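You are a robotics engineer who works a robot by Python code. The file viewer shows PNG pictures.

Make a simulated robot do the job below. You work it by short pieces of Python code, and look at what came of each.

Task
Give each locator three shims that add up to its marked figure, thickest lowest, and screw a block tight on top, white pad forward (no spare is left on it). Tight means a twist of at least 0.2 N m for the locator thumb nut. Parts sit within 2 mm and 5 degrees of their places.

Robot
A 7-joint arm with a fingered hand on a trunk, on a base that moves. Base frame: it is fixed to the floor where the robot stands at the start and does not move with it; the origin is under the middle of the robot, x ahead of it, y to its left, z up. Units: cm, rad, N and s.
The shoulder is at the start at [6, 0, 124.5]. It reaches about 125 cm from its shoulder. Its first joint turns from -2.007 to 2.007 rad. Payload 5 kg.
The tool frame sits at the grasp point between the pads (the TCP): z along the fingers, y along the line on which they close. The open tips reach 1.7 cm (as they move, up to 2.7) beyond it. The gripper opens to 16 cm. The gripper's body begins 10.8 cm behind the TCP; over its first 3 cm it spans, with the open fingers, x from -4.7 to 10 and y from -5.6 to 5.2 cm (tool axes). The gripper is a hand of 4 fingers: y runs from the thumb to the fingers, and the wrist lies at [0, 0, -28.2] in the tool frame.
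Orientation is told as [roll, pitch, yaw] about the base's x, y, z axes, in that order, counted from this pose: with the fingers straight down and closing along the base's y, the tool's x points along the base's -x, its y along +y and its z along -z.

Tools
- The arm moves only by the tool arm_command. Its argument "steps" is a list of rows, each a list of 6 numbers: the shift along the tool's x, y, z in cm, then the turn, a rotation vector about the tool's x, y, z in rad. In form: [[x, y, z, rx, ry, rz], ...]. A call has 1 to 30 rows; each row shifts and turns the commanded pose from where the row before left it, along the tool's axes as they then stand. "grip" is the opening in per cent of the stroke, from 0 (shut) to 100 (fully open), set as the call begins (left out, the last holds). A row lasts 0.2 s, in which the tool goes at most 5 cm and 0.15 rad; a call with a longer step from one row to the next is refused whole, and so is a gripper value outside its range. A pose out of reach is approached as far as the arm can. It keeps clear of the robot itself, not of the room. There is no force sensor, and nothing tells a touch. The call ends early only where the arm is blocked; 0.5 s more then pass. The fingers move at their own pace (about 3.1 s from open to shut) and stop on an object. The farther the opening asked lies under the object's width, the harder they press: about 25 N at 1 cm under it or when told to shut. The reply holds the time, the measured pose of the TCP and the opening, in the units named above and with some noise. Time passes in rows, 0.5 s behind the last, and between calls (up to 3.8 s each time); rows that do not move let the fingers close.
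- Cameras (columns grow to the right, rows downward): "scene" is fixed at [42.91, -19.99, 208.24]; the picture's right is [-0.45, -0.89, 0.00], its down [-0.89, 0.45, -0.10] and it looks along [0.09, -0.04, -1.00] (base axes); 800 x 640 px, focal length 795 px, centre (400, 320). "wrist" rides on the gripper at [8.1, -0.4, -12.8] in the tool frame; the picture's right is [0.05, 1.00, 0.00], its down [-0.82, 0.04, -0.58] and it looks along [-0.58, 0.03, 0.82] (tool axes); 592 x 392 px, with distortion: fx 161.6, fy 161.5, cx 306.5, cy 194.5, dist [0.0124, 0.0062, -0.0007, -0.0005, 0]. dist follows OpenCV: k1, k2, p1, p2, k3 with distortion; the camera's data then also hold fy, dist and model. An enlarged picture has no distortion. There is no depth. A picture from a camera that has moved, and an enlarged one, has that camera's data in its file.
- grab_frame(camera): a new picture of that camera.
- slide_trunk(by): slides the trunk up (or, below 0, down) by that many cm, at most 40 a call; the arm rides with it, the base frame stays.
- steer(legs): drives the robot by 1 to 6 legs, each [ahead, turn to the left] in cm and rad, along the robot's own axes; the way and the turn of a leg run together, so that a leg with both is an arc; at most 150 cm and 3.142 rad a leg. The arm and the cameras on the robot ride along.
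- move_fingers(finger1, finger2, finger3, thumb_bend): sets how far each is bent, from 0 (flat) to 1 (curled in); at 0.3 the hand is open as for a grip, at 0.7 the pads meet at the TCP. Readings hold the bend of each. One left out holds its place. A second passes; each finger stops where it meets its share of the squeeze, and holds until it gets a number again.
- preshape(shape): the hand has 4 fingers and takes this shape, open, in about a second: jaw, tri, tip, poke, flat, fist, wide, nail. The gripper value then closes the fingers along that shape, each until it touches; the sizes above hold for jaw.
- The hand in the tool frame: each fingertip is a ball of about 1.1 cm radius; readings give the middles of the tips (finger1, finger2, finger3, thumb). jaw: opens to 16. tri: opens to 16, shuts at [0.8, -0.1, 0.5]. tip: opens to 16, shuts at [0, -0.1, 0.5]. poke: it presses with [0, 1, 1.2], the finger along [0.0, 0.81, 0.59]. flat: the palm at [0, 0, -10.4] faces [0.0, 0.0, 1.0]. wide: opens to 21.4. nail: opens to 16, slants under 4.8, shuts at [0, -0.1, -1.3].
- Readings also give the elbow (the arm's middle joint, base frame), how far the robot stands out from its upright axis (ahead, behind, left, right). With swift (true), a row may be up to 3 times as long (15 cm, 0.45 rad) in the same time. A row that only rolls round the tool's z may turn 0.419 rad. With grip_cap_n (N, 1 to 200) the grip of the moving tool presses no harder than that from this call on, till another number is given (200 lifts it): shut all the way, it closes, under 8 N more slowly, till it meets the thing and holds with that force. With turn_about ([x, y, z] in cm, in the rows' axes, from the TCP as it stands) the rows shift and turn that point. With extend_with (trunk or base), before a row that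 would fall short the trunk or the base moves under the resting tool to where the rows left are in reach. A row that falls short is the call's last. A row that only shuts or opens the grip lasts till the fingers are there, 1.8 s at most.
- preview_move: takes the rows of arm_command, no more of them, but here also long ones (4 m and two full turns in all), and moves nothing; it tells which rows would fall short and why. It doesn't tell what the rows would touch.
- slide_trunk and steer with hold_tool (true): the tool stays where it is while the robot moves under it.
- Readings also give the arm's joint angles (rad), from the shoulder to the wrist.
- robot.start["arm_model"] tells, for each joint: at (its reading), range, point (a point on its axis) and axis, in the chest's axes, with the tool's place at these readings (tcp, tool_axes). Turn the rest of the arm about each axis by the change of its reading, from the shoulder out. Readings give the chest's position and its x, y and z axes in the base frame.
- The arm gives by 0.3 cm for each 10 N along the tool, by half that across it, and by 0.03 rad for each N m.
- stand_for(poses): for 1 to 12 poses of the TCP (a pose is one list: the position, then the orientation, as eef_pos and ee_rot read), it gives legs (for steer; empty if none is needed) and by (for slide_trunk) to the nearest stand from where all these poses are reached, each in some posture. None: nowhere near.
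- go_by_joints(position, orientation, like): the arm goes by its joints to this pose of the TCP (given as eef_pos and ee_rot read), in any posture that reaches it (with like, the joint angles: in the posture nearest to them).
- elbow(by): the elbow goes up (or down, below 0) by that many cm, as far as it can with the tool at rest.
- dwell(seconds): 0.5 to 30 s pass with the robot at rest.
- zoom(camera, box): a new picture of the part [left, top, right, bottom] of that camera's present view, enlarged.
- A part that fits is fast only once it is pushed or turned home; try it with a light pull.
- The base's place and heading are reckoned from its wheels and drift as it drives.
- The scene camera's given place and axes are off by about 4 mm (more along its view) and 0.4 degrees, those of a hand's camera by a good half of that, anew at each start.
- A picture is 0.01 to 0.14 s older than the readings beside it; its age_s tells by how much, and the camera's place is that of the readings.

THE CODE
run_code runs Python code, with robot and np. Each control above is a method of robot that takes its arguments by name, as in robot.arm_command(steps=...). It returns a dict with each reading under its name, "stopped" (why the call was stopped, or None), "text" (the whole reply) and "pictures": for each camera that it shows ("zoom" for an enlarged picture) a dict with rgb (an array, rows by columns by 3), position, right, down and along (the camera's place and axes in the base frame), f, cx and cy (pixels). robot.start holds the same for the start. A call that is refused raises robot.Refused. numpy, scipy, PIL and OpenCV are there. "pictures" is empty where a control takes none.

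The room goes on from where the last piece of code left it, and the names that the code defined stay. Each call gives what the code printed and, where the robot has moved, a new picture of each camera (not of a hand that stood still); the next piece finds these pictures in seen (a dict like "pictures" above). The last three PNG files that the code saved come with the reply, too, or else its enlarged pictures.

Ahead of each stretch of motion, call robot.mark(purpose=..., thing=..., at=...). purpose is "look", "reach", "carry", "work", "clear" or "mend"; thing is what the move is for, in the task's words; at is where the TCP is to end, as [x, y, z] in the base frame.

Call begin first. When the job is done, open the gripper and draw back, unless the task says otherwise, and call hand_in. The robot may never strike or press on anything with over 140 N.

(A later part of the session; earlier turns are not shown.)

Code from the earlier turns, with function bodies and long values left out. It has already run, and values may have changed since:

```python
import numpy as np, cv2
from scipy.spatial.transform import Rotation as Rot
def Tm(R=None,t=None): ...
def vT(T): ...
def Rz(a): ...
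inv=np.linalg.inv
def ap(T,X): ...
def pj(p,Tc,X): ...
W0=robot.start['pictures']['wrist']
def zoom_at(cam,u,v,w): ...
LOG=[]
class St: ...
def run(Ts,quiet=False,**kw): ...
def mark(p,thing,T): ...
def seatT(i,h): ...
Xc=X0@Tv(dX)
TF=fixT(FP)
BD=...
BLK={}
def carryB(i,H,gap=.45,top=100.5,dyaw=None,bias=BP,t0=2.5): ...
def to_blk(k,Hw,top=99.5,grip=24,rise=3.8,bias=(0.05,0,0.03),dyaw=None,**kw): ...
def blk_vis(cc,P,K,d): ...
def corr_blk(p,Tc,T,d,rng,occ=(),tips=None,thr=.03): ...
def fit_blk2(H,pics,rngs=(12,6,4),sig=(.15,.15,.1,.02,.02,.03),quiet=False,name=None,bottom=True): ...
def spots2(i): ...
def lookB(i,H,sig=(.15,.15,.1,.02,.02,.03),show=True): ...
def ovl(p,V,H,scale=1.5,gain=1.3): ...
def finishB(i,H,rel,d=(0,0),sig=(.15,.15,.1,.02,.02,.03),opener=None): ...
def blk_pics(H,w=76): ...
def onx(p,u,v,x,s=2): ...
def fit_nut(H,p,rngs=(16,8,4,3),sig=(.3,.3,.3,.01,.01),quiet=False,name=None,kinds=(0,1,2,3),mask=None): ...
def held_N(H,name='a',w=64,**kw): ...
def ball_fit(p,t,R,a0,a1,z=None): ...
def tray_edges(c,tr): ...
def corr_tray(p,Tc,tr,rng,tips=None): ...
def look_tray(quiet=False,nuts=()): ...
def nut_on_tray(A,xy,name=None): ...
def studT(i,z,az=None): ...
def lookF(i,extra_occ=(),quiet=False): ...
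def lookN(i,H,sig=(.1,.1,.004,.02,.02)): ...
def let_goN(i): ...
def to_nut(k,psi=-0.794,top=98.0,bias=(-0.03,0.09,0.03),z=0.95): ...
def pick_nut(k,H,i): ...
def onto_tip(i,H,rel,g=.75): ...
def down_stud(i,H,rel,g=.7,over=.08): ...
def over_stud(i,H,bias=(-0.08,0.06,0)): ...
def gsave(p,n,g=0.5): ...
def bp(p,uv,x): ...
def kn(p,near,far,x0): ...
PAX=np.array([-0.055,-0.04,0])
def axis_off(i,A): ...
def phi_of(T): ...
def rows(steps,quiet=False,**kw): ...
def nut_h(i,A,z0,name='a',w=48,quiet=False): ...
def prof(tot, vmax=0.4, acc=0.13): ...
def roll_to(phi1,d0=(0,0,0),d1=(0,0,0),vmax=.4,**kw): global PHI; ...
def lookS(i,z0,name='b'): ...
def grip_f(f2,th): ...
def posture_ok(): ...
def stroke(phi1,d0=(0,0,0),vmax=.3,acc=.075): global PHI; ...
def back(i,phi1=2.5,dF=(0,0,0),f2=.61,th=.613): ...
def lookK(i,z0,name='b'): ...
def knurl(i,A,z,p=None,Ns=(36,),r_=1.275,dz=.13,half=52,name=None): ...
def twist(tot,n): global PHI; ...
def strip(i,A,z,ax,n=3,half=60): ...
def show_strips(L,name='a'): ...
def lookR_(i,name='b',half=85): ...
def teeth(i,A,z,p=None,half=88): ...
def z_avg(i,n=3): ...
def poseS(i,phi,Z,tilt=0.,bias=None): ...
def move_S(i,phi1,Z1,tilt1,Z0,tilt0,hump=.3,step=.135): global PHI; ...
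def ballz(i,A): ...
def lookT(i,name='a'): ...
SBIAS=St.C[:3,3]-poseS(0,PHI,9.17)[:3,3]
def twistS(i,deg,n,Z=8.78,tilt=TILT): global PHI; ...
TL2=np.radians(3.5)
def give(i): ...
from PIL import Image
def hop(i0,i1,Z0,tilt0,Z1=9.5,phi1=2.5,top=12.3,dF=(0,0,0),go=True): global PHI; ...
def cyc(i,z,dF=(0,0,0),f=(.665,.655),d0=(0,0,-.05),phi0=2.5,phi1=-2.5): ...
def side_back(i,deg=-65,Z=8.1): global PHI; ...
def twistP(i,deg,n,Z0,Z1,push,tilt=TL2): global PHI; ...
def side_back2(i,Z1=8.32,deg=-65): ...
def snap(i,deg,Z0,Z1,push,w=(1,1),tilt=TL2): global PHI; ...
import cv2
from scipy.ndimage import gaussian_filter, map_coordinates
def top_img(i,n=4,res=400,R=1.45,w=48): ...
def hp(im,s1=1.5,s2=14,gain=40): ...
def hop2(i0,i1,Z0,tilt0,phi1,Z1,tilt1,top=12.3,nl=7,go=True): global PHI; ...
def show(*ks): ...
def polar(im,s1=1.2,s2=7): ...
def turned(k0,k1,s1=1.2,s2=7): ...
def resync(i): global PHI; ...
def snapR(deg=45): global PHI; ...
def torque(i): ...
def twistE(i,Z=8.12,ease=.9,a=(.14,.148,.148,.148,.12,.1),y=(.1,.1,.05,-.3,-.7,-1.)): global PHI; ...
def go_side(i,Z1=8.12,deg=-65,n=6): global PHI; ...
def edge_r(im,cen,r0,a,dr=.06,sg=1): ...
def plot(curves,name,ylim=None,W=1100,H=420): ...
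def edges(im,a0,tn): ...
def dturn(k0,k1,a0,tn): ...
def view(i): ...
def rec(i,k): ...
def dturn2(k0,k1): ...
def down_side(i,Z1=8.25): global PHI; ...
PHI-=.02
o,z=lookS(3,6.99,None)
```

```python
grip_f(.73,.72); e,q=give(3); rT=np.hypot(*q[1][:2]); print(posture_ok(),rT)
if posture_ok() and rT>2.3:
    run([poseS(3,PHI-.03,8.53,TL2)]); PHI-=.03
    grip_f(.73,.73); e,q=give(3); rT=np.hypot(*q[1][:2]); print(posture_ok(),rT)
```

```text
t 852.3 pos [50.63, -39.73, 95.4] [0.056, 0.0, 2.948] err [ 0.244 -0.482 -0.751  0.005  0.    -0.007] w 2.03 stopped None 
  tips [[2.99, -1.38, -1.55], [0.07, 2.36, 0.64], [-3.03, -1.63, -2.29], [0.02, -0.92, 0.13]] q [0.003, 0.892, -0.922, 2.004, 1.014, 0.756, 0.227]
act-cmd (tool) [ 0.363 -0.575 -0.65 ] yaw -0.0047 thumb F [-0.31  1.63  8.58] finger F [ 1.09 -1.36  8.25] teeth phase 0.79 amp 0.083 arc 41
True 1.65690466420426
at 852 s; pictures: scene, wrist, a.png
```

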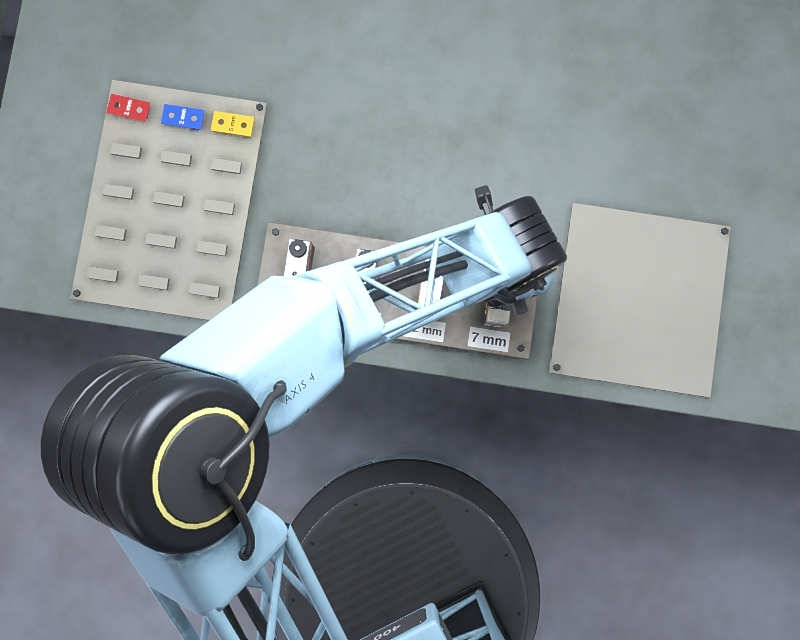

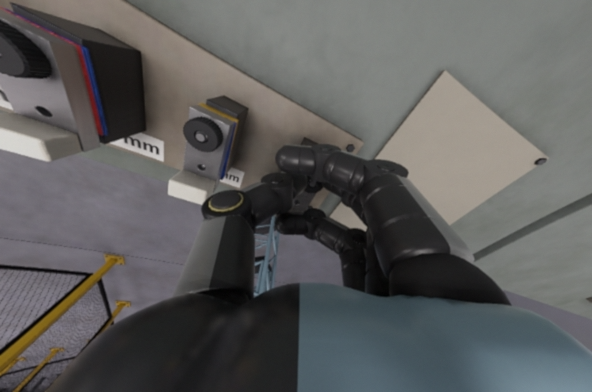

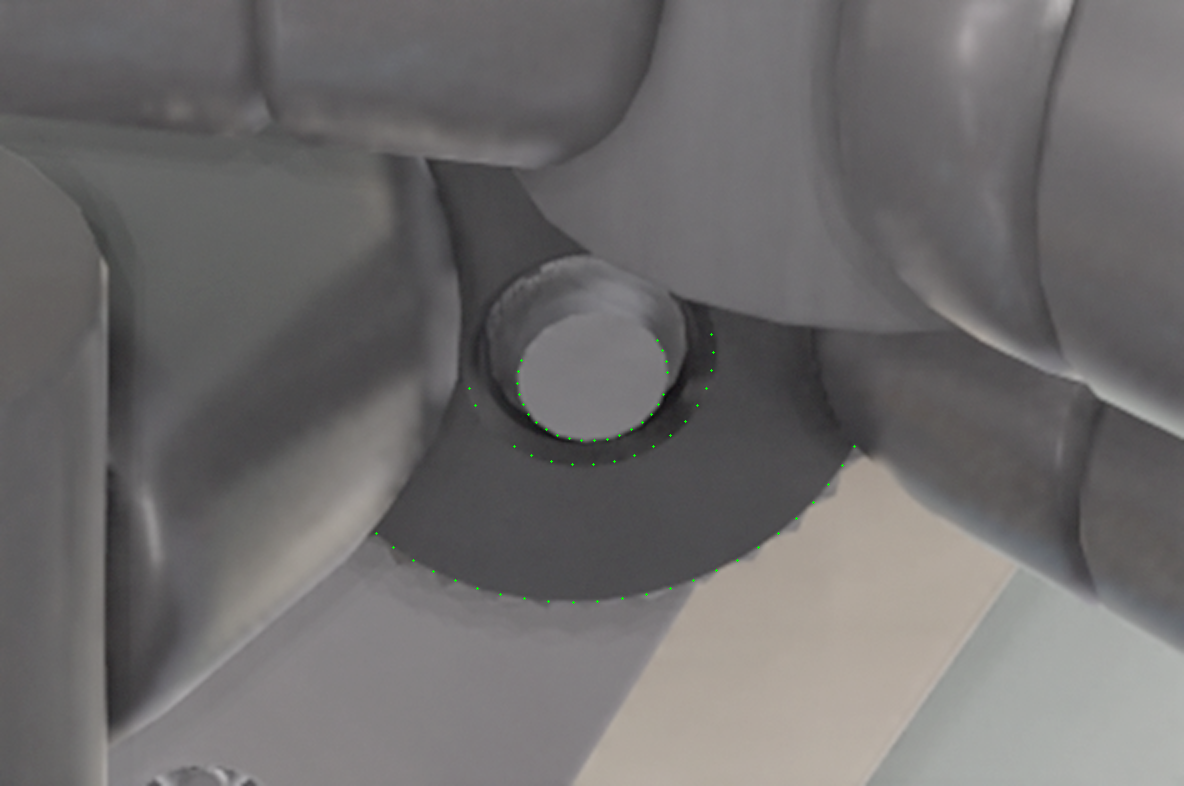

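```python
twistE(3,Z=8.1,y=(.1,.1,.1,0,-.2,-.4)); torque(3)
grip_f(.6,.613); assert posture_ok()
go_side(3,Z1=8.15,deg=-66); give(3); print(z_avg(3,2)); rec(3,'L4q'); dturn2('L4p','L4q')
```

```text
t 854.1 pos [50.48, -40.11, 95.8] [0.058, 0.002, 2.15] err [ 0.007  0.194 -1.333  0.003  0.003 -0.012] w 1.95 stopped None 
  tips [[2.99, -1.38, -1.55], [-0.02, 1.77, 0.52], [-3.03, -1.63, -2.29], [-0.01, -0.99, 0.04]] q [-0.07, 1.007, -1.063, 1.967, 1.086, 0.911, 0.99]
give [ 0.08  0.14 -1.34] yaw -0.0119 net normal -9 N, along the rim -6 N thumb [0.53 1.25 9.17] finger [-0.49 -1.34  8.86]
t 855.4 pos [50.55, -40.31, 94.55] [0.062, 0.0, 2.145] err [ 0.213  0.166 -0.082 -0.001  0.    -0.008] w 2.54 stopped None 
  tips [[2.99, -1.38, -1.55], [0.03, 3.12, 0.6], [-3.03, -1.63, -2.29], [0.02, -3.18, 0.36]] q [-0.063, 1.021, -1.047, 1.967, 1.101, 0.899, 0.99]
t 857.3 pos [50.32, -40.39, 94.77] [0.063, -0.001, 2.948] err [ 0.071  0.196 -0.229 -0.002 -0.001 -0.007] w 2.53 stopped None 
  tips [[2.99, -1.38, -1.55], [0.03, 3.12, 0.6], [-3.03, -1.63, -2.29], [-0.04, -3.0, 0.34]] q [0.014, 0.902, -0.913, 2.004, 1.025, 0.74, 0.211]
act-cmd (tool) [ 0.139 -0.01  -0.079] yaw -0.0066 thumb F [-1.18  2.84  7.55] finger F [ 1.41 -2.71  7.67] teeth phase 1.81 amp 0.136 arc 72
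[6.97  6.969]
L4q [-2.561  0.642]
L4p -> L4q turn -4.4 +- 3.4 deg
at 857 s; pictures: scene, wrist, a.png
```

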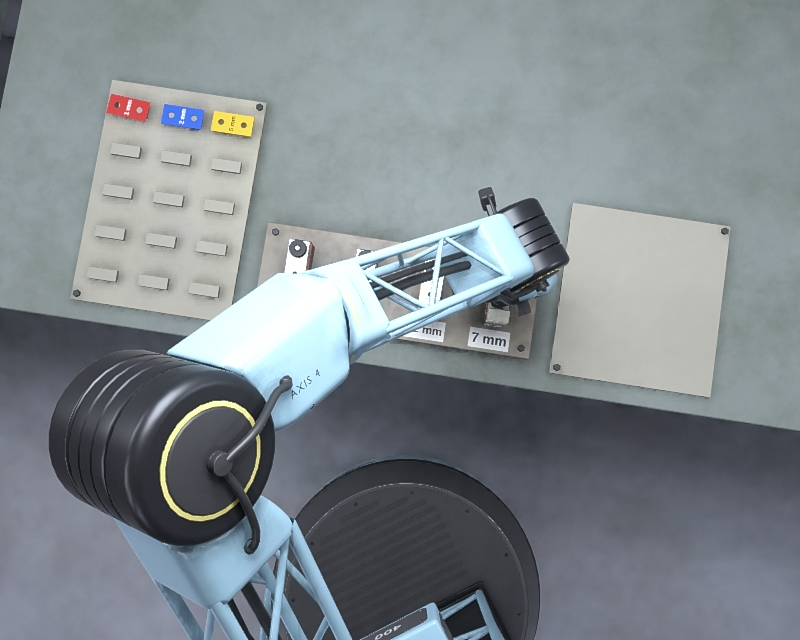

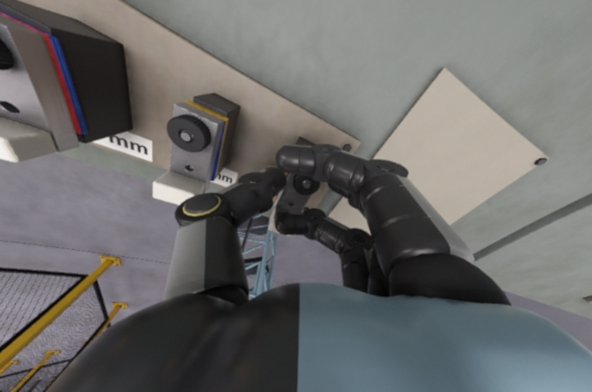

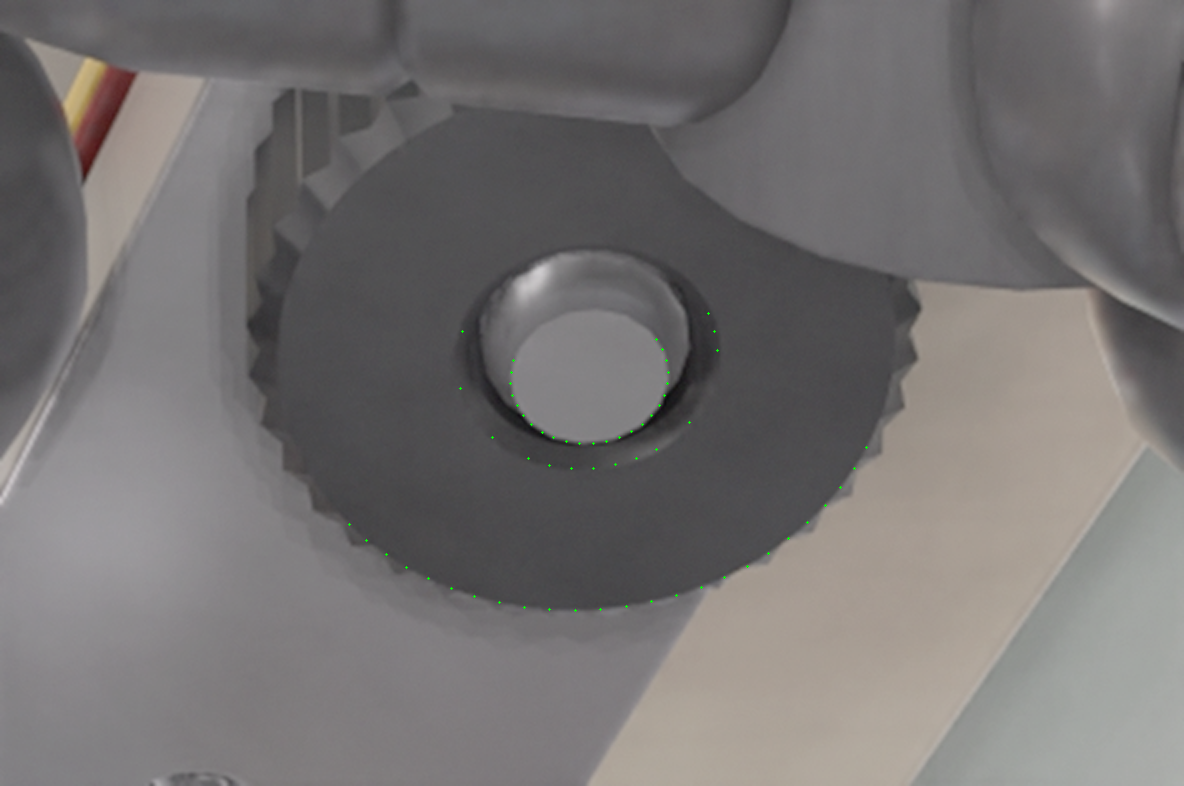

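```python
mark('work','locator thumb nut (7 mm): tighten',poseS(3,np.radians(-112),8.3,TL2))
grip_f(.72,.71); e,q=give(3); rT=np.hypot(*q[1][:2]); print(posture_ok(),rT); Zc=8.15
if posture_ok() and rT>2.3:
    run([poseS(3,PHI-.03,8.45,TL2)]); PHI-=.03; Zc=8.42
    grip_f(.73,.73); e,q=give(3); rT=np.hypot(*q[1][:2]); print(posture_ok(),rT)
```

```text
t 858.6 pos [50.66, -39.95, 95.02] [0.058, 0.005, 2.95] err [ 0.317 -0.287 -0.509  0.003  0.006 -0.008] w 2.17 stopped None 
  tips [[2.99, -1.38, -1.55], [0.03, 2.44, 0.73], [-3.03, -1.63, -2.29], [-0.11, -1.45, 0.49]] q [0.01, 0.897, -0.915, 2.005, 1.028, 0.744, 0.216]
act-cmd (tool) [ 0.52  -0.416 -0.442] yaw -0.0053 thumb F [-0.42  1.94  7.84] finger F [ 1.31 -1.55  7.83] teeth phase 2.49 amp 0.094 arc 54
True 1.9890535703877636
at 859 s; pictures: scene, wrist, a.png
```

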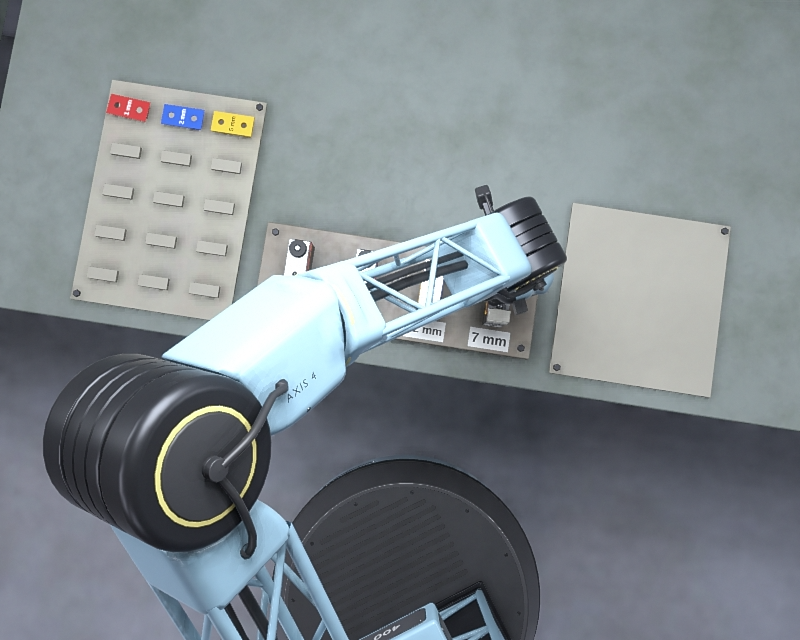

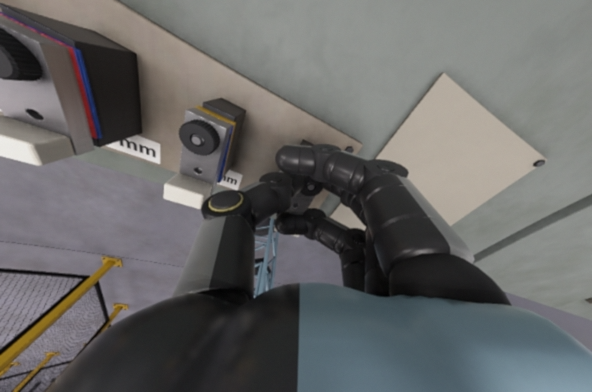

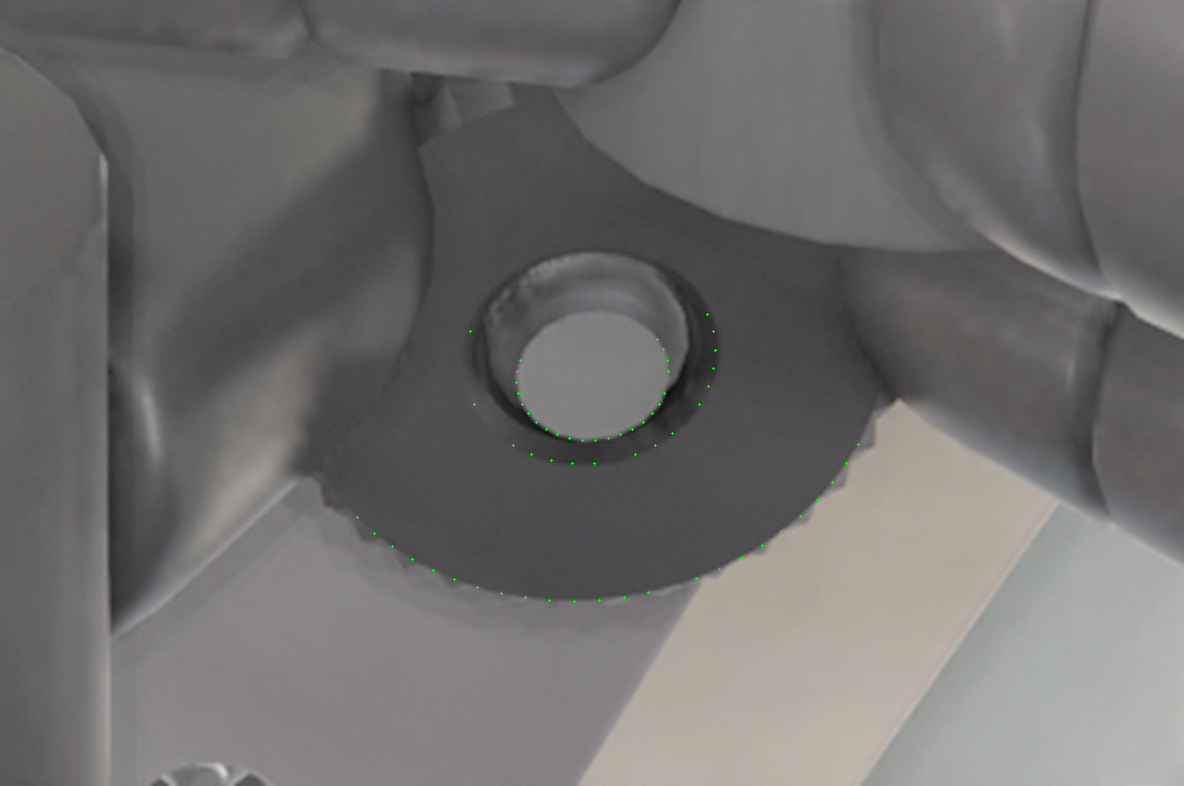

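```python
def twistE(i,Z=8.12,ease=.9,a=(.14,.148,.148,.148,.12,.1),y=(.1,.1,.05,-.3,-.7,-1.),x=0.):
    global PHI
    ph=PHI-np.cumsum(a); run([poseS(i,p_,Z,TL2)@Tm(t=[x,s*(ease if s<0 else 1),0]) for p_,s in zip(ph,y)]); PHI=ph[-1]
twistE(3,Z=8.2,y=(.15,.2,.15,-.2,-.65,-1.),x=-.12); torque(3)
grip_f(.6,.613); assert posture_ok()
mark('clear','locator thumb nut (7 mm)',poseS(3,np.radians(-66),8.15,TL2))
go_side(3,Z1=8.15,deg=-66); give(3); print(z_avg(3,2)); rec(3,'L4r'); dturn2('L4p','L4r'); dturn2('L4q','L4r')
```

```text
t 859.5 pos [50.69, -39.71, 95.84] [0.057, 0.006, 2.882] err [-0.098  0.339 -1.297  0.006  0.05  -0.743] w 2.07 stopped stopped in row 2: the arm was blocked; the commanded pose is now the measured one 
  tips [[2.99, -1.38, -1.55], [0.03, 2.25, 0.8], [-3.03, -1.63, -2.29], [-0.03, -0.5, 0.1]] q [-0.01, 0.895, -0.935, 2.005, 1.019, 0.763, 0.291]
STOPPED t: 859.5
eef_pos: [50.69, -39.71, 95.84]
ee_rot: [0.057, 0.006, 2.882]
width: 2.07
shape: fingers
bend: [0.83, 0.64, 0.86, 0.73]
fingertips: [[2.99, -1.38, -1.55], [0.03, 2.25, 0.8], [-3.03, -1.63, -2.29], [-0.03, -0.5, 0.1]]
joint angles: [-0.01, 0.895, -0.935, 2.005, 1.019, 0.763, 0.291]
elbow: [46.51, -3.15, 153.68]
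joints allow a turn about the tool's z of: [2.793, -5.061]
trunk travel left (down, up): [-60.0, 39.0]
robot x, y, heading: [-0.12, 0.15, -0.003]
stands out: [61.6, 31.0, 35.0, 46.6]
chest position: [0.04, 0.05, 124.49]
chest axes: [[1.0, -0.0015, 0.0002], [0.0015, 1.0, -0.0008], [-0.0002, 0.0008, 1.0]]
stopped in row 2: the arm was blocked; the commanded pose is now the measured one
give [-0.04  0.18 -1.15] yaw -0.7418 net normal -12 N, along the rim -2 N thumb [-0.08  1.28  9.03] finger [ 0.95 -1.3   8.48]
t 861.0 pos [50.63, -39.92, 95.31] [0.062, 0.004, 2.884] err [ 0.047  0.47  -0.758  0.001  0.05  -0.745] w 2.52 stopped None 
  tips [[2.99, -1.38, -1.55], [-0.08, 2.94, 0.67], [-3.03, -1.63, -2.29], [0.01, -3.14, 0.4]] q [-0.005, 0.901, -0.93, 2.004, 1.025, 0.754, 0.286]
t 863.0 pos [51.21, -40.22, 95.31] [0.06, 0.02, -2.607] err [ 0.91  -0.114 -0.789  0.008  0.064 -0.732] w 2.58 stopped None 
  tips [[2.99, -1.38, -1.55], [-0.08, 2.94, 0.67], [-3.03, -1.63, -2.29], [-0.05, -3.24, 0.41]] q [0.157, 0.785, -0.73, 2.012, 0.922, 0.632, -0.464]
act-cmd (tool) [ 0.992 -0.206 -0.7  ] yaw -0.7323 thumb F [-2.17  1.93  8.09] finger F [ 3.47 -0.61  8.19] teeth phase 5.55 amp 0.163 arc 176
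[6.961 6.961]
L4r [-1.909  0.638]
L4p -> L4r turn 168.9 +- 2.6 deg
L4q -> L4r turn 172.9 +- 3.2 deg
at 863 s; pictures: scene, wrist, a.png
```

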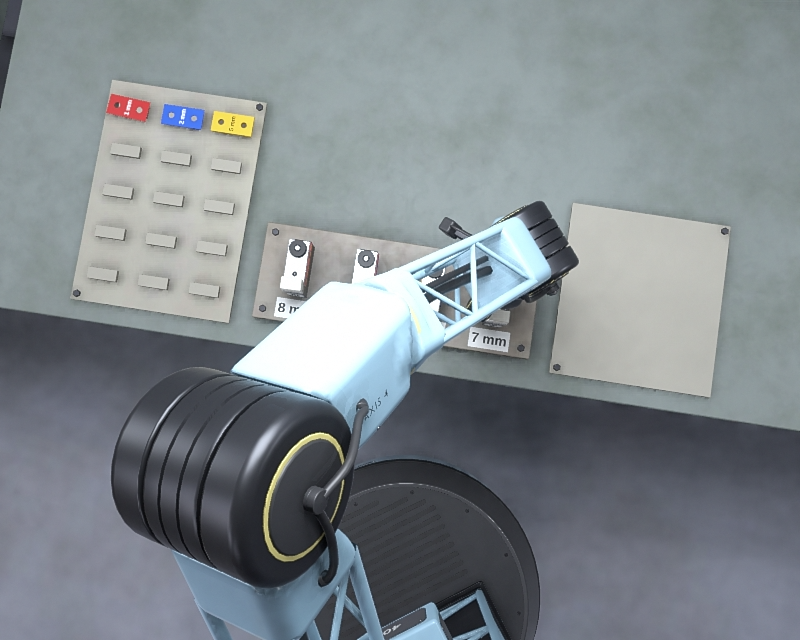

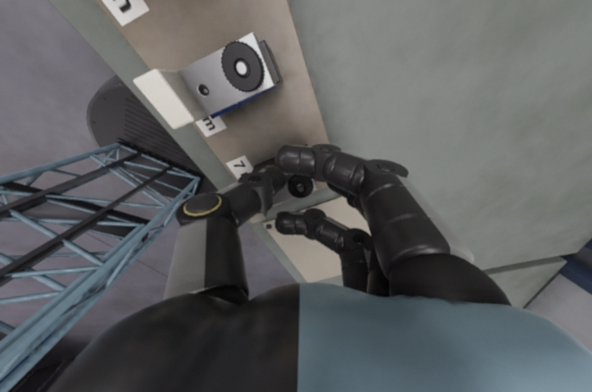

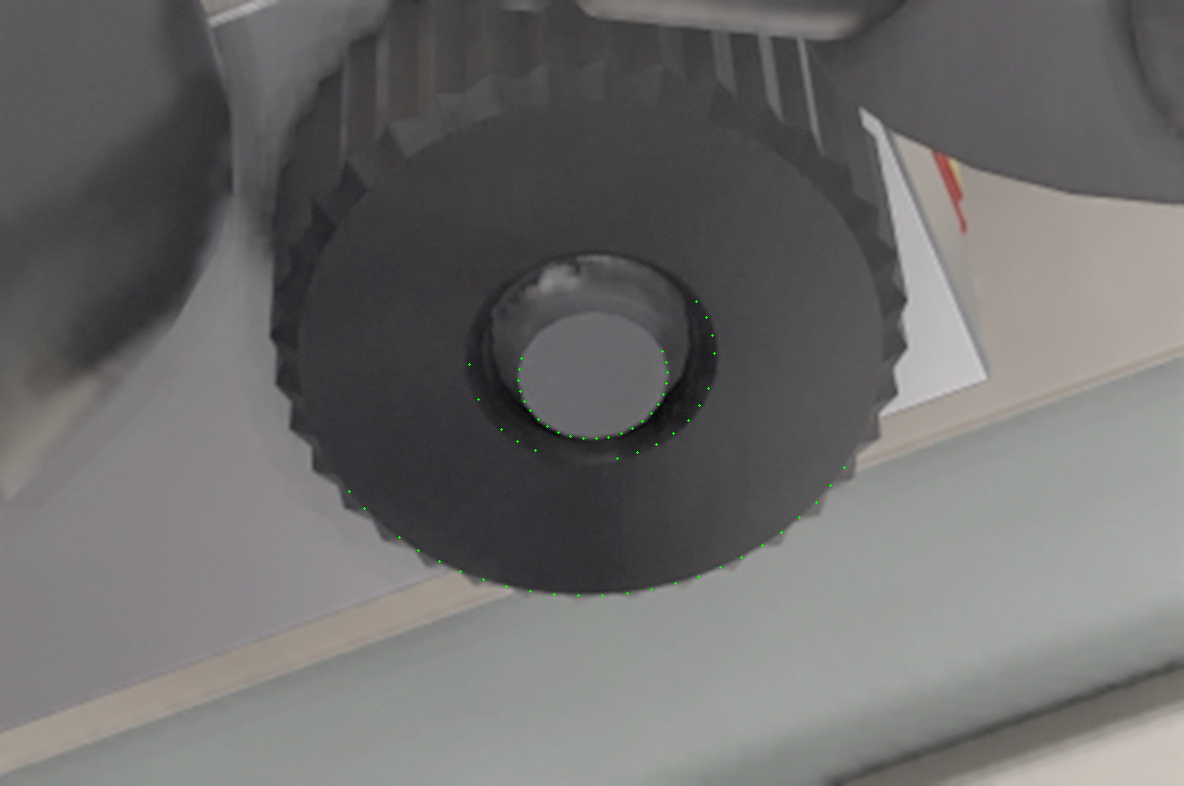

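```python
Rw=poseS(3,np.radians(-66),8.15,TL2)[:3,:3]; ew=Rw@np.array([.14,-.02,-.08])
V=lookF(3,quiet=True); A=V['A']; print('vision vs reading',vT(inv(A)@St.T).round(3))
St.C=Tm(t=-ew)@A@Tm(Rz(.005)); y=(inv(TF)@St.C)[:3,1]; PHI=np.arctan2(y[1],y[0]); print(np.degrees(PHI))
SB0=SBIAS.copy(); SBIAS=SB0-Rw@np.array([.14,-.02,0]); SBIAS[2]=SB0[2]
Z0=ap(inv(studT(3,0))@St.C,PAX+[0,0,.8])[2]+.8; print(Z0,vT(inv(poseS(3,PHI,Z0,TL2))@St.C).round(3))
mark('mend','locator thumb nut (7 mm): return to the rim',poseS(3,np.radians(-67),8.12,TL2))
move_S(3,np.radians(-67),8.12,TL2,Z0,TL2,hump=.4,step=.125); assert not St.r['stopped']
e,q=give(3); print(z_avg(3,2)); rec(3,'L4r'); dturn2('L4p','L4r'); dturn2('L4q','L4r')
```

```text
vision vs reading [-0.117  0.015 -0.095 -0.001  0.001 -0.   ]
-24.255165499339796
8.759893247452235 [0.894 0.516 0.033 0.003 0.019 0.   ]
t 865.0 pos [49.7, -40.68, 94.57] [0.073, -0.006, 2.937] err [-0.329  0.577 -0.035 -0.012 -0.005 -0.013] w 2.54 stopped None 
  tips [[2.99, -1.38, -1.55], [-0.08, 2.94, 0.67], [-3.03, -1.63, -2.29], [-0.05, -3.24, 0.41]] q [0.019, 0.902, -0.915, 2.009, 1.016, 0.73, 0.222]
act-cmd (tool) [-0.217  0.527 -0.048] yaw -0.0114 thumb F [-1.49  2.35  7.41] finger F [ 0.97 -3.33  7.6 ] teeth phase 6.79 amp 0.131 arc 52
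[6.964 6.965]
L4r [-2.619  0.607]
L4p -> L4r turn -32.0 +- 4.1 deg
L4q -> L4r turn -27.6 +- 4.5 deg
at 865 s; pictures: scene, wrist, a.png
```

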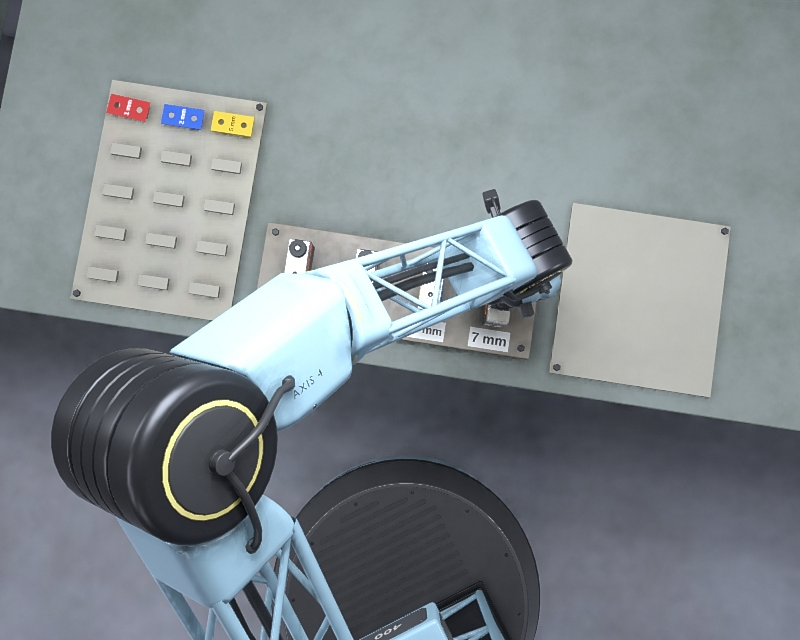

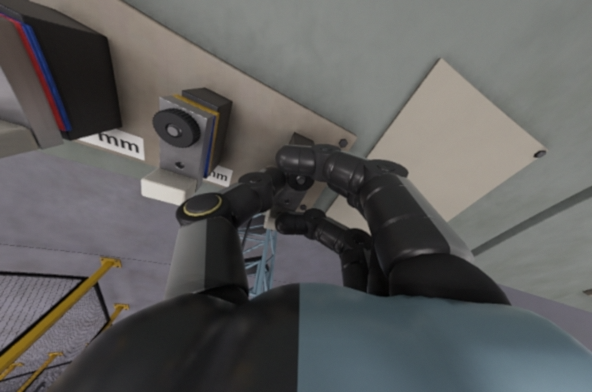

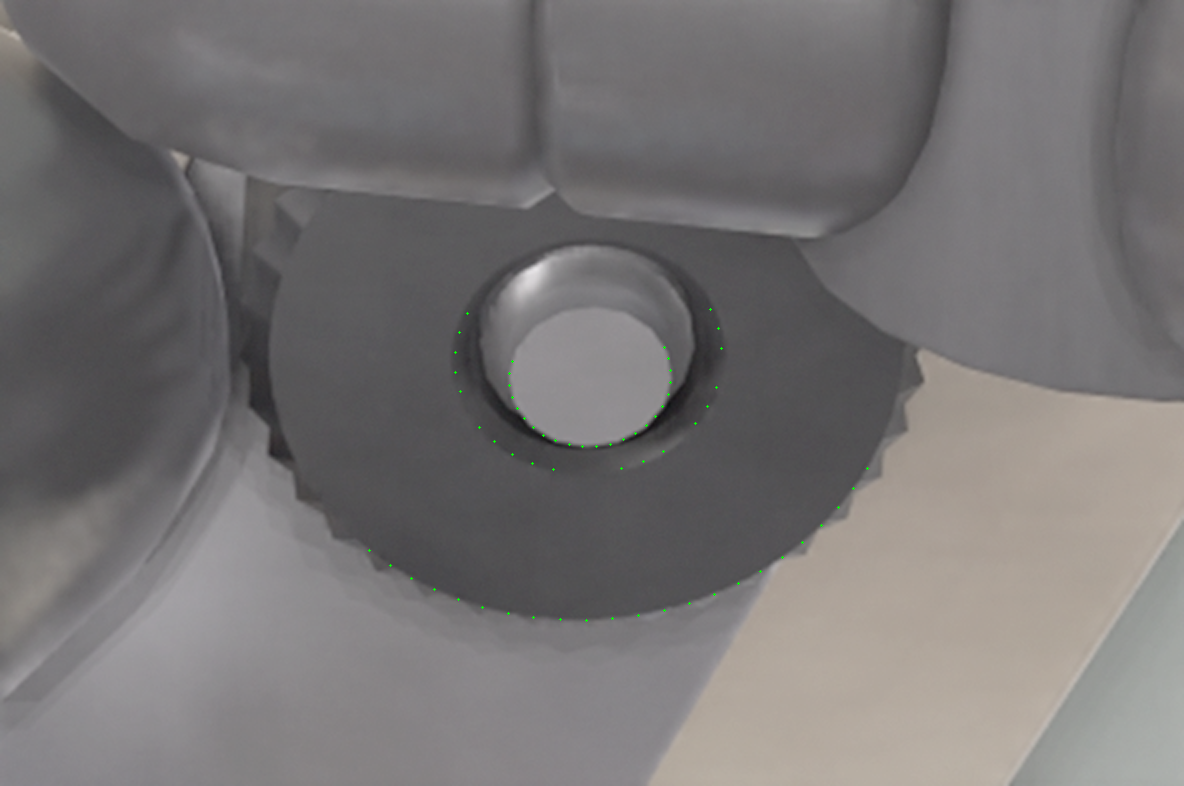

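```python
print(LOG[-1].keys(),[l['t'] for l in LOG[-5:]])
L861,L863,L865=LOG[-3],LOG[-2],LOG[-1]
Cres=Tm(t=-ew)@A@Tm(Rz(.005))
# free-hand offset reading - command at this station
fr=[l for l in LOG if l['t'] in (851.0,857.3,855.4,849.1,844.6)]
off=np.mean([l['T'][:3,3]-l['C'][:3,3] for l in fr],0); print('reading-cmd',off.round(3),len(fr))
T861=Tm(t=-off)@L861['T']@Tm(Rz(.006))
C863=T861@inv(L861['C'])@L863['C']; C865=C863@inv(Cres)@L865['C']
print('true cmd rel. to assumed',vT(inv(St.C)@C865).round(3)); print('reading rel. to true cmd',vT(inv(C865)@Tm(t=-off)@St.T).round(3))
print('863: reading rel. to true cmd',vT(inv(C863)@Tm(t=-off)@L863['T']).round(3))
```

```text
dict_keys(['C', 'T', 'w', 'tips', 'q', 't', 'shape']) [858.6, 859.5, 861.0, 863.0, 865.0]
reading-cmd [ 0.018 -0.135  0.137] 5
true cmd rel. to assumed [-0.564  0.653 -0.014 -0.016 -0.007 -0.011]
reading rel. to true cmd [ 0.191 -0.212  0.103  0.004  0.002 -0.002]
863: reading rel. to true cmd [ 0.896 -0.112  0.001  0.005  0.017  0.007]
at 865 s; pictures: none, as the robot has not moved
```

```python
St.C=C865.copy()
T1=poseS(3,np.radians(-67),8.12,TL2); T0=St.C.copy(); rv=Rot.from_matrix(T1[:3,:3]@T0[:3,:3].T).as_rotvec()
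run([Tm(Rot.from_rotvec(rv*a).as_matrix()@T0[:3,:3],T0[:3,3]+(T1[:3,3]-T0[:3,3])*a) for a in (.6,1)]); PHI=np.radians(-67); assert not St.r['stopped']
e,q=give(3); print(z_avg(3,2)); rec(3,'L4r'); dturn2('L4p','L4r'); dturn2('L4q','L4r')
```

```text
t 866.1 pos [50.16, -40.33, 94.55] [0.06, 0.001, 2.926] err [ 0.045  0.136 -0.042  0.001  0.001 -0.002] w 2.45 stopped None 
  tips [[2.99, -1.38, -1.55], [-0.08, 2.94, 0.67], [-3.03, -1.63, -2.29], [0.0, -3.02, 0.38]] q [0.016, 0.909, -0.916, 2.005, 1.042, 0.744, 0.22]
act-cmd (tool) [0.208 0.021 0.059] yaw -0.0001 thumb F [-1.12  2.82  7.35] finger F [ 1.14 -2.71  7.42] teeth phase 6.67 amp 0.126 arc 76
[6.97 6.97]
L4r [-2.593  0.637]
L4p -> L4r turn -8.1 +- 4.1 deg
L4q -> L4r turn -3.8 +- 4.4 deg
at 866 s; pictures: scene, wrist, a.png
```

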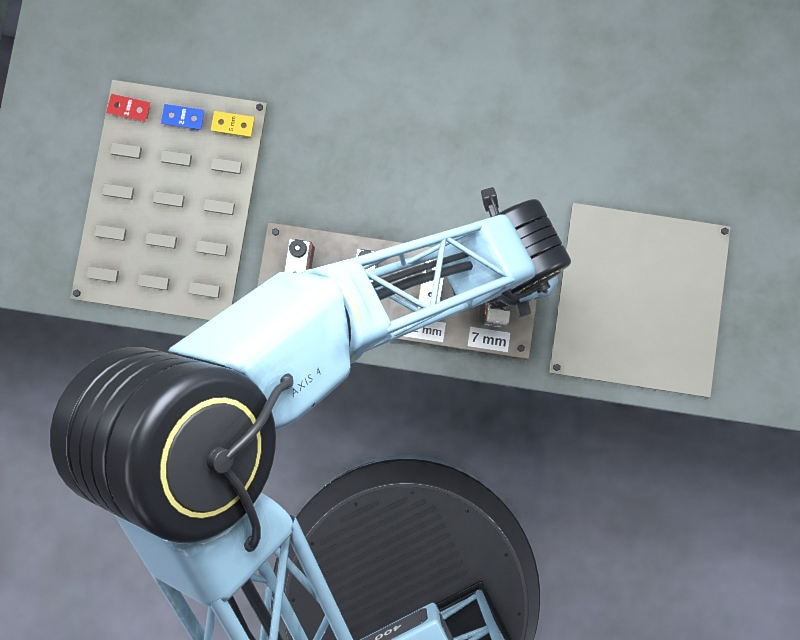

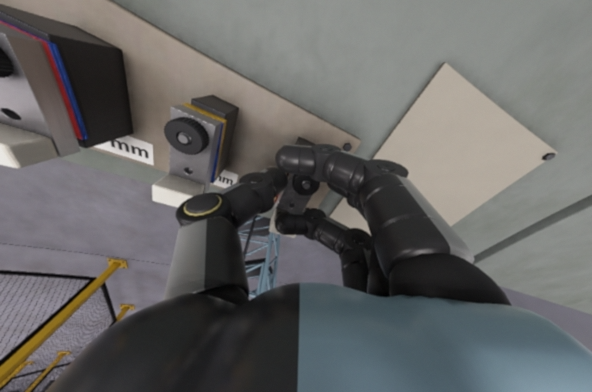

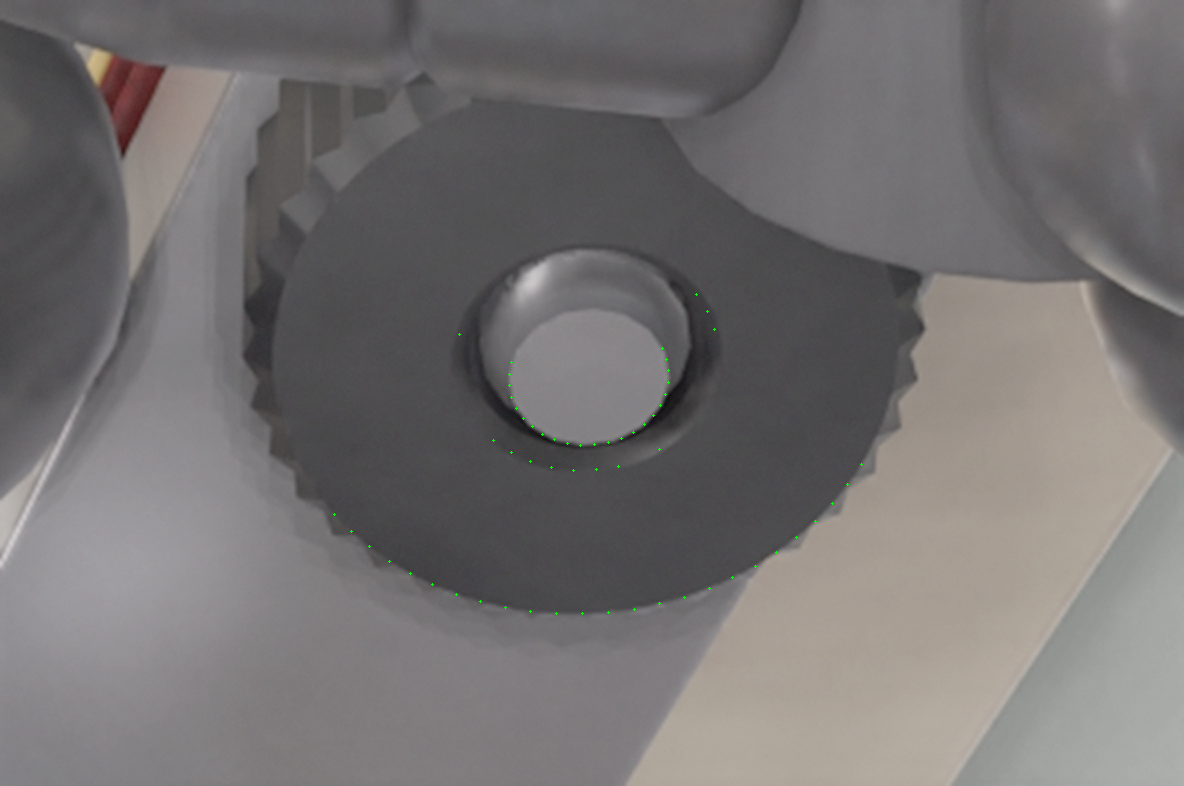

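```python
print(BD, BLK.keys(), [vT(inv(seatT(j,0))@BLK[j]).round(3) for j in BLK])
def blk_top(i,name='t',w=110,z=6.98):
    V=lookF(i,quiet=True); A=V['A']; T=inv(A)@studT(i,0); nut_h(i,A,6.97,None,quiet=True); ax=np.array(St.ax[:2])
    c=pj(W0,Xc,ap(T,(-1.6,0,z)))[0]; p=zoom_at('wrist',c[0],c[1],w); s=140
    xs=np.arange(-5.2,2.2,1/s); ys=np.arange(2.4,-2.4,-1/s); X,Y=np.meshgrid(xs,ys); uv=pj(p,Xc,ap(T,np.c_[X.ravel()+ax[0],Y.ravel()+ax[1],np.full(X.size,z)]))
    im=np.stack([map_coordinates(p['rgb'][...,k].astype(float),[uv[:,1],uv[:,0]],order=1).reshape(X.shape) for k in range(3)],-1)
    im=(255*(im/255)**.6).astype('uint8'); raw=im.copy(); P=lambda x,y:(int(round((x+5.2)*s)),int(round((2.4-y)*s)))
    for y in (-1.5,1.5):
        for x in np.arange(-5,1.5,.2): cv2.circle(im,P(x,y),1,(255,0,0),-1)
    cv2.drawMarker(im,P(-3.6,0),(255,0,0),cv2.MARKER_CROSS,20,1)
    Image.fromarray(im).save(name+'.png'); print('stud at',ax.round(3)); return raw
raw=blk_top(3)
```

```text
{'xb': np.float64(3.1803075867044113), 'xf': np.float64(-4.392676631296867), 'w': np.float64(1.5022760635386725), 't': np.float64(1.4147899639647314), 'pf': np.float64(-4.390957631954749), 'pb': np.float64(-2.605695612326646), 'pw': np.float64(1.4909656892633087), 'ph': np.float64(3.61434461008815), 'rs': np.float64(0.4730624705035119), 'rd': np.float64(0.37175502691259843), 'hs': np.float64(1.7946620648655374), 'r0': np.float64(0.061008523447193264), 'r1': np.float64(0.18873669535944115)} dict_keys([0, 1, 2, 3]) [array([-0.009,  0.044,  5.568,  0.001,  0.004,  0.002]), array([-0.023,  0.041,  5.571, -0.002,  0.   , -0.   ]), array([ 0.049, -0.037,  5.589, -0.002, -0.003, -0.004]), array([ 0.005,  0.025,  5.588,  0.001,  0.002, -0.004])]
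stud at [-0.005  0.005]
at 866 s; pictures: t.png
```

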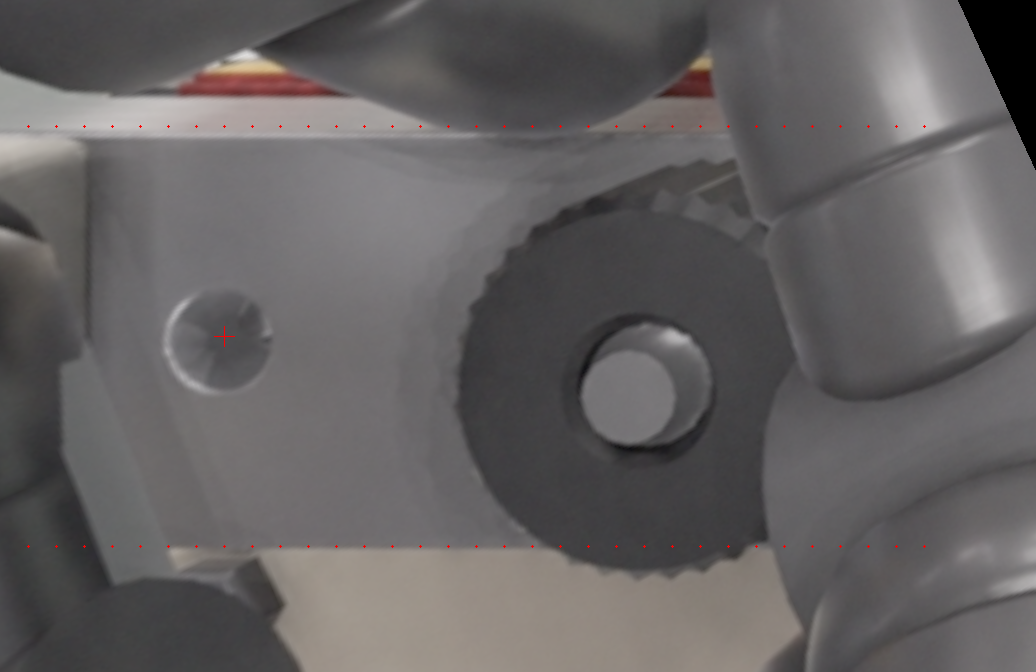

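```python
mark('work','locator thumb nut (7 mm): tighten',poseS(3,np.radians(-112),8.4,TL2))
grip_f(.72,.71); e,q=give(3); rT=np.hypot(*q[1][:2]); print(posture_ok(),rT); Zc=8.15
if posture_ok() and rT>2.3:
    run([poseS(3,PHI-.03,8.5,TL2)]); PHI-=.03; Zc=8.45; assert not St.r['stopped']
    grip_f(.73,.73); e,q=give(3); rT=np.hypot(*q[1][:2]); print(posture_ok(),rT)
```

```text
t 867.3 pos [50.52, -39.69, 95.02] [0.061, 0.005, 2.927] err [ 0.258 -0.537 -0.554  0.     0.005 -0.003] w 2.13 stopped None 
  tips [[2.99, -1.38, -1.55], [-0.02, 2.45, 0.86], [-3.03, -1.63, -2.29], [0.03, -1.31, 0.35]] q [0.003, 0.902, -0.922, 2.009, 1.037, 0.749, 0.23]
act-cmd (tool) [ 0.381 -0.601 -0.499] yaw 0.0014 thumb F [-0.52  1.93  8.01] finger F [ 0.91 -1.57  7.72] teeth phase 1.37 amp 0.065 arc 50
True 2.001660899568541
at 867 s; pictures: scene, wrist, a.png
```

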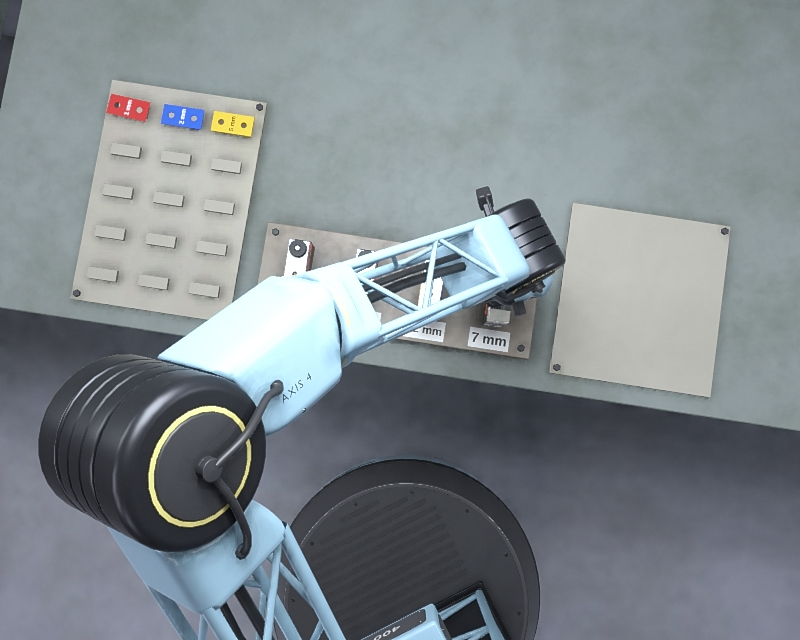

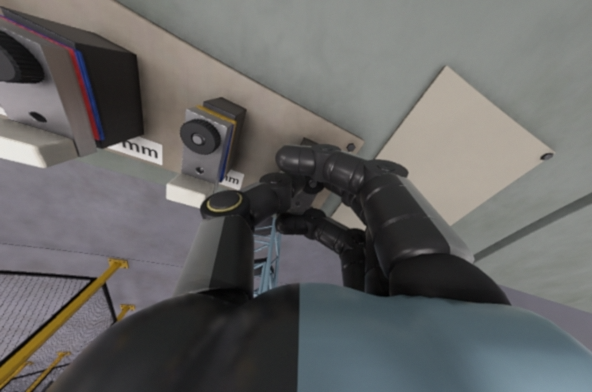

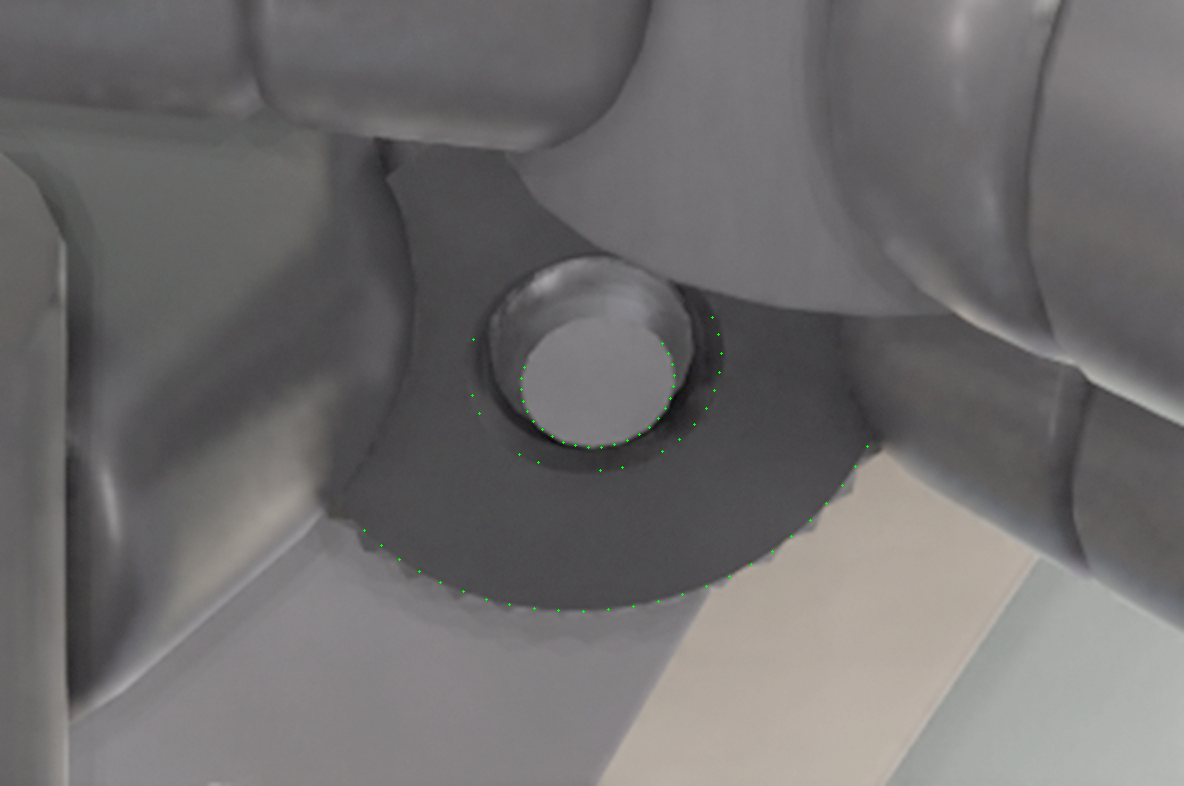

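```python
twistE(3,Z=8.1,y=(0,0,0,-.3,-.7,-1.)); torque(3)
if not St.r['stopped']:
    grip_f(.6,.613); assert posture_ok()
    mark('clear','locator thumb nut (7 mm)',poseS(3,np.radians(-66),8.15,TL2))
    go_side(3,Z1=8.18,deg=-66); give(3); print(z_avg(3,2)); rec(3,'L4s'); dturn2('L4p','L4s'); dturn2('L4q','L4s'); dturn2('L4r','L4s')
```

```text
t 869.2 pos [50.59, -40.2, 95.67] [0.066, 0.004, 2.126] err [ 0.217  0.562 -1.213 -0.005  0.004 -0.006] w 2.13 stopped None 
  tips [[2.99, -1.38, -1.55], [0.02, 1.93, 0.61], [-3.03, -1.63, -2.29], [0.02, -1.7, 0.41]] q [-0.077, 1.016, -1.066, 1.962, 1.086, 0.911, 1.023]
give [ 0.26  0.35 -1.24] yaw -0.0048 net normal -22 N, along the rim -20 N thumb [1.03 2.01 8.63] finger [-0.38 -1.35  8.67]
t 870.7 pos [50.98, -39.99, 94.78] [0.061, 0.0, 2.126] err [ 0.242  0.066 -0.352  0.     0.    -0.006] w 2.5 stopped None 
  tips [[2.99, -1.38, -1.55], [-0.03, 3.09, 0.54], [-3.03, -1.63, -2.29], [0.0, -2.97, 0.43]] q [-0.068, 1.023, -1.051, 1.963, 1.101, 0.904, 1.014]
t 872.6 pos [50.16, -40.22, 94.76] [0.061, -0.002, 2.947] err [ 0.021  0.039 -0.198  0.    -0.002 -0.006] w 2.5 stopped None 
  tips [[2.99, -1.38, -1.55], [0.01, 3.05, 0.58], [-3.03, -1.63, -2.29], [0.0, -2.97, 0.43]] q [0.017, 0.902, -0.909, 2.004, 1.021, 0.74, 0.216]
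act-cmd (tool) [ 0.29  -0.014 -0.078] yaw -0.0040 thumb F [-1.11  2.82  7.5 ] finger F [ 1.37 -2.67  7.71] teeth phase 4.36 amp 0.127 arc 77
[6.968 6.968]
L4s [-2.569  0.641]
L4p -> L4s turn -5.9 +- 3.0 deg
L4q -> L4s turn -1.5 +- 3.5 deg
L4r -> L4s turn 3.3 +- 4.2 deg
at 873 s; pictures: scene, wrist, a.png
```

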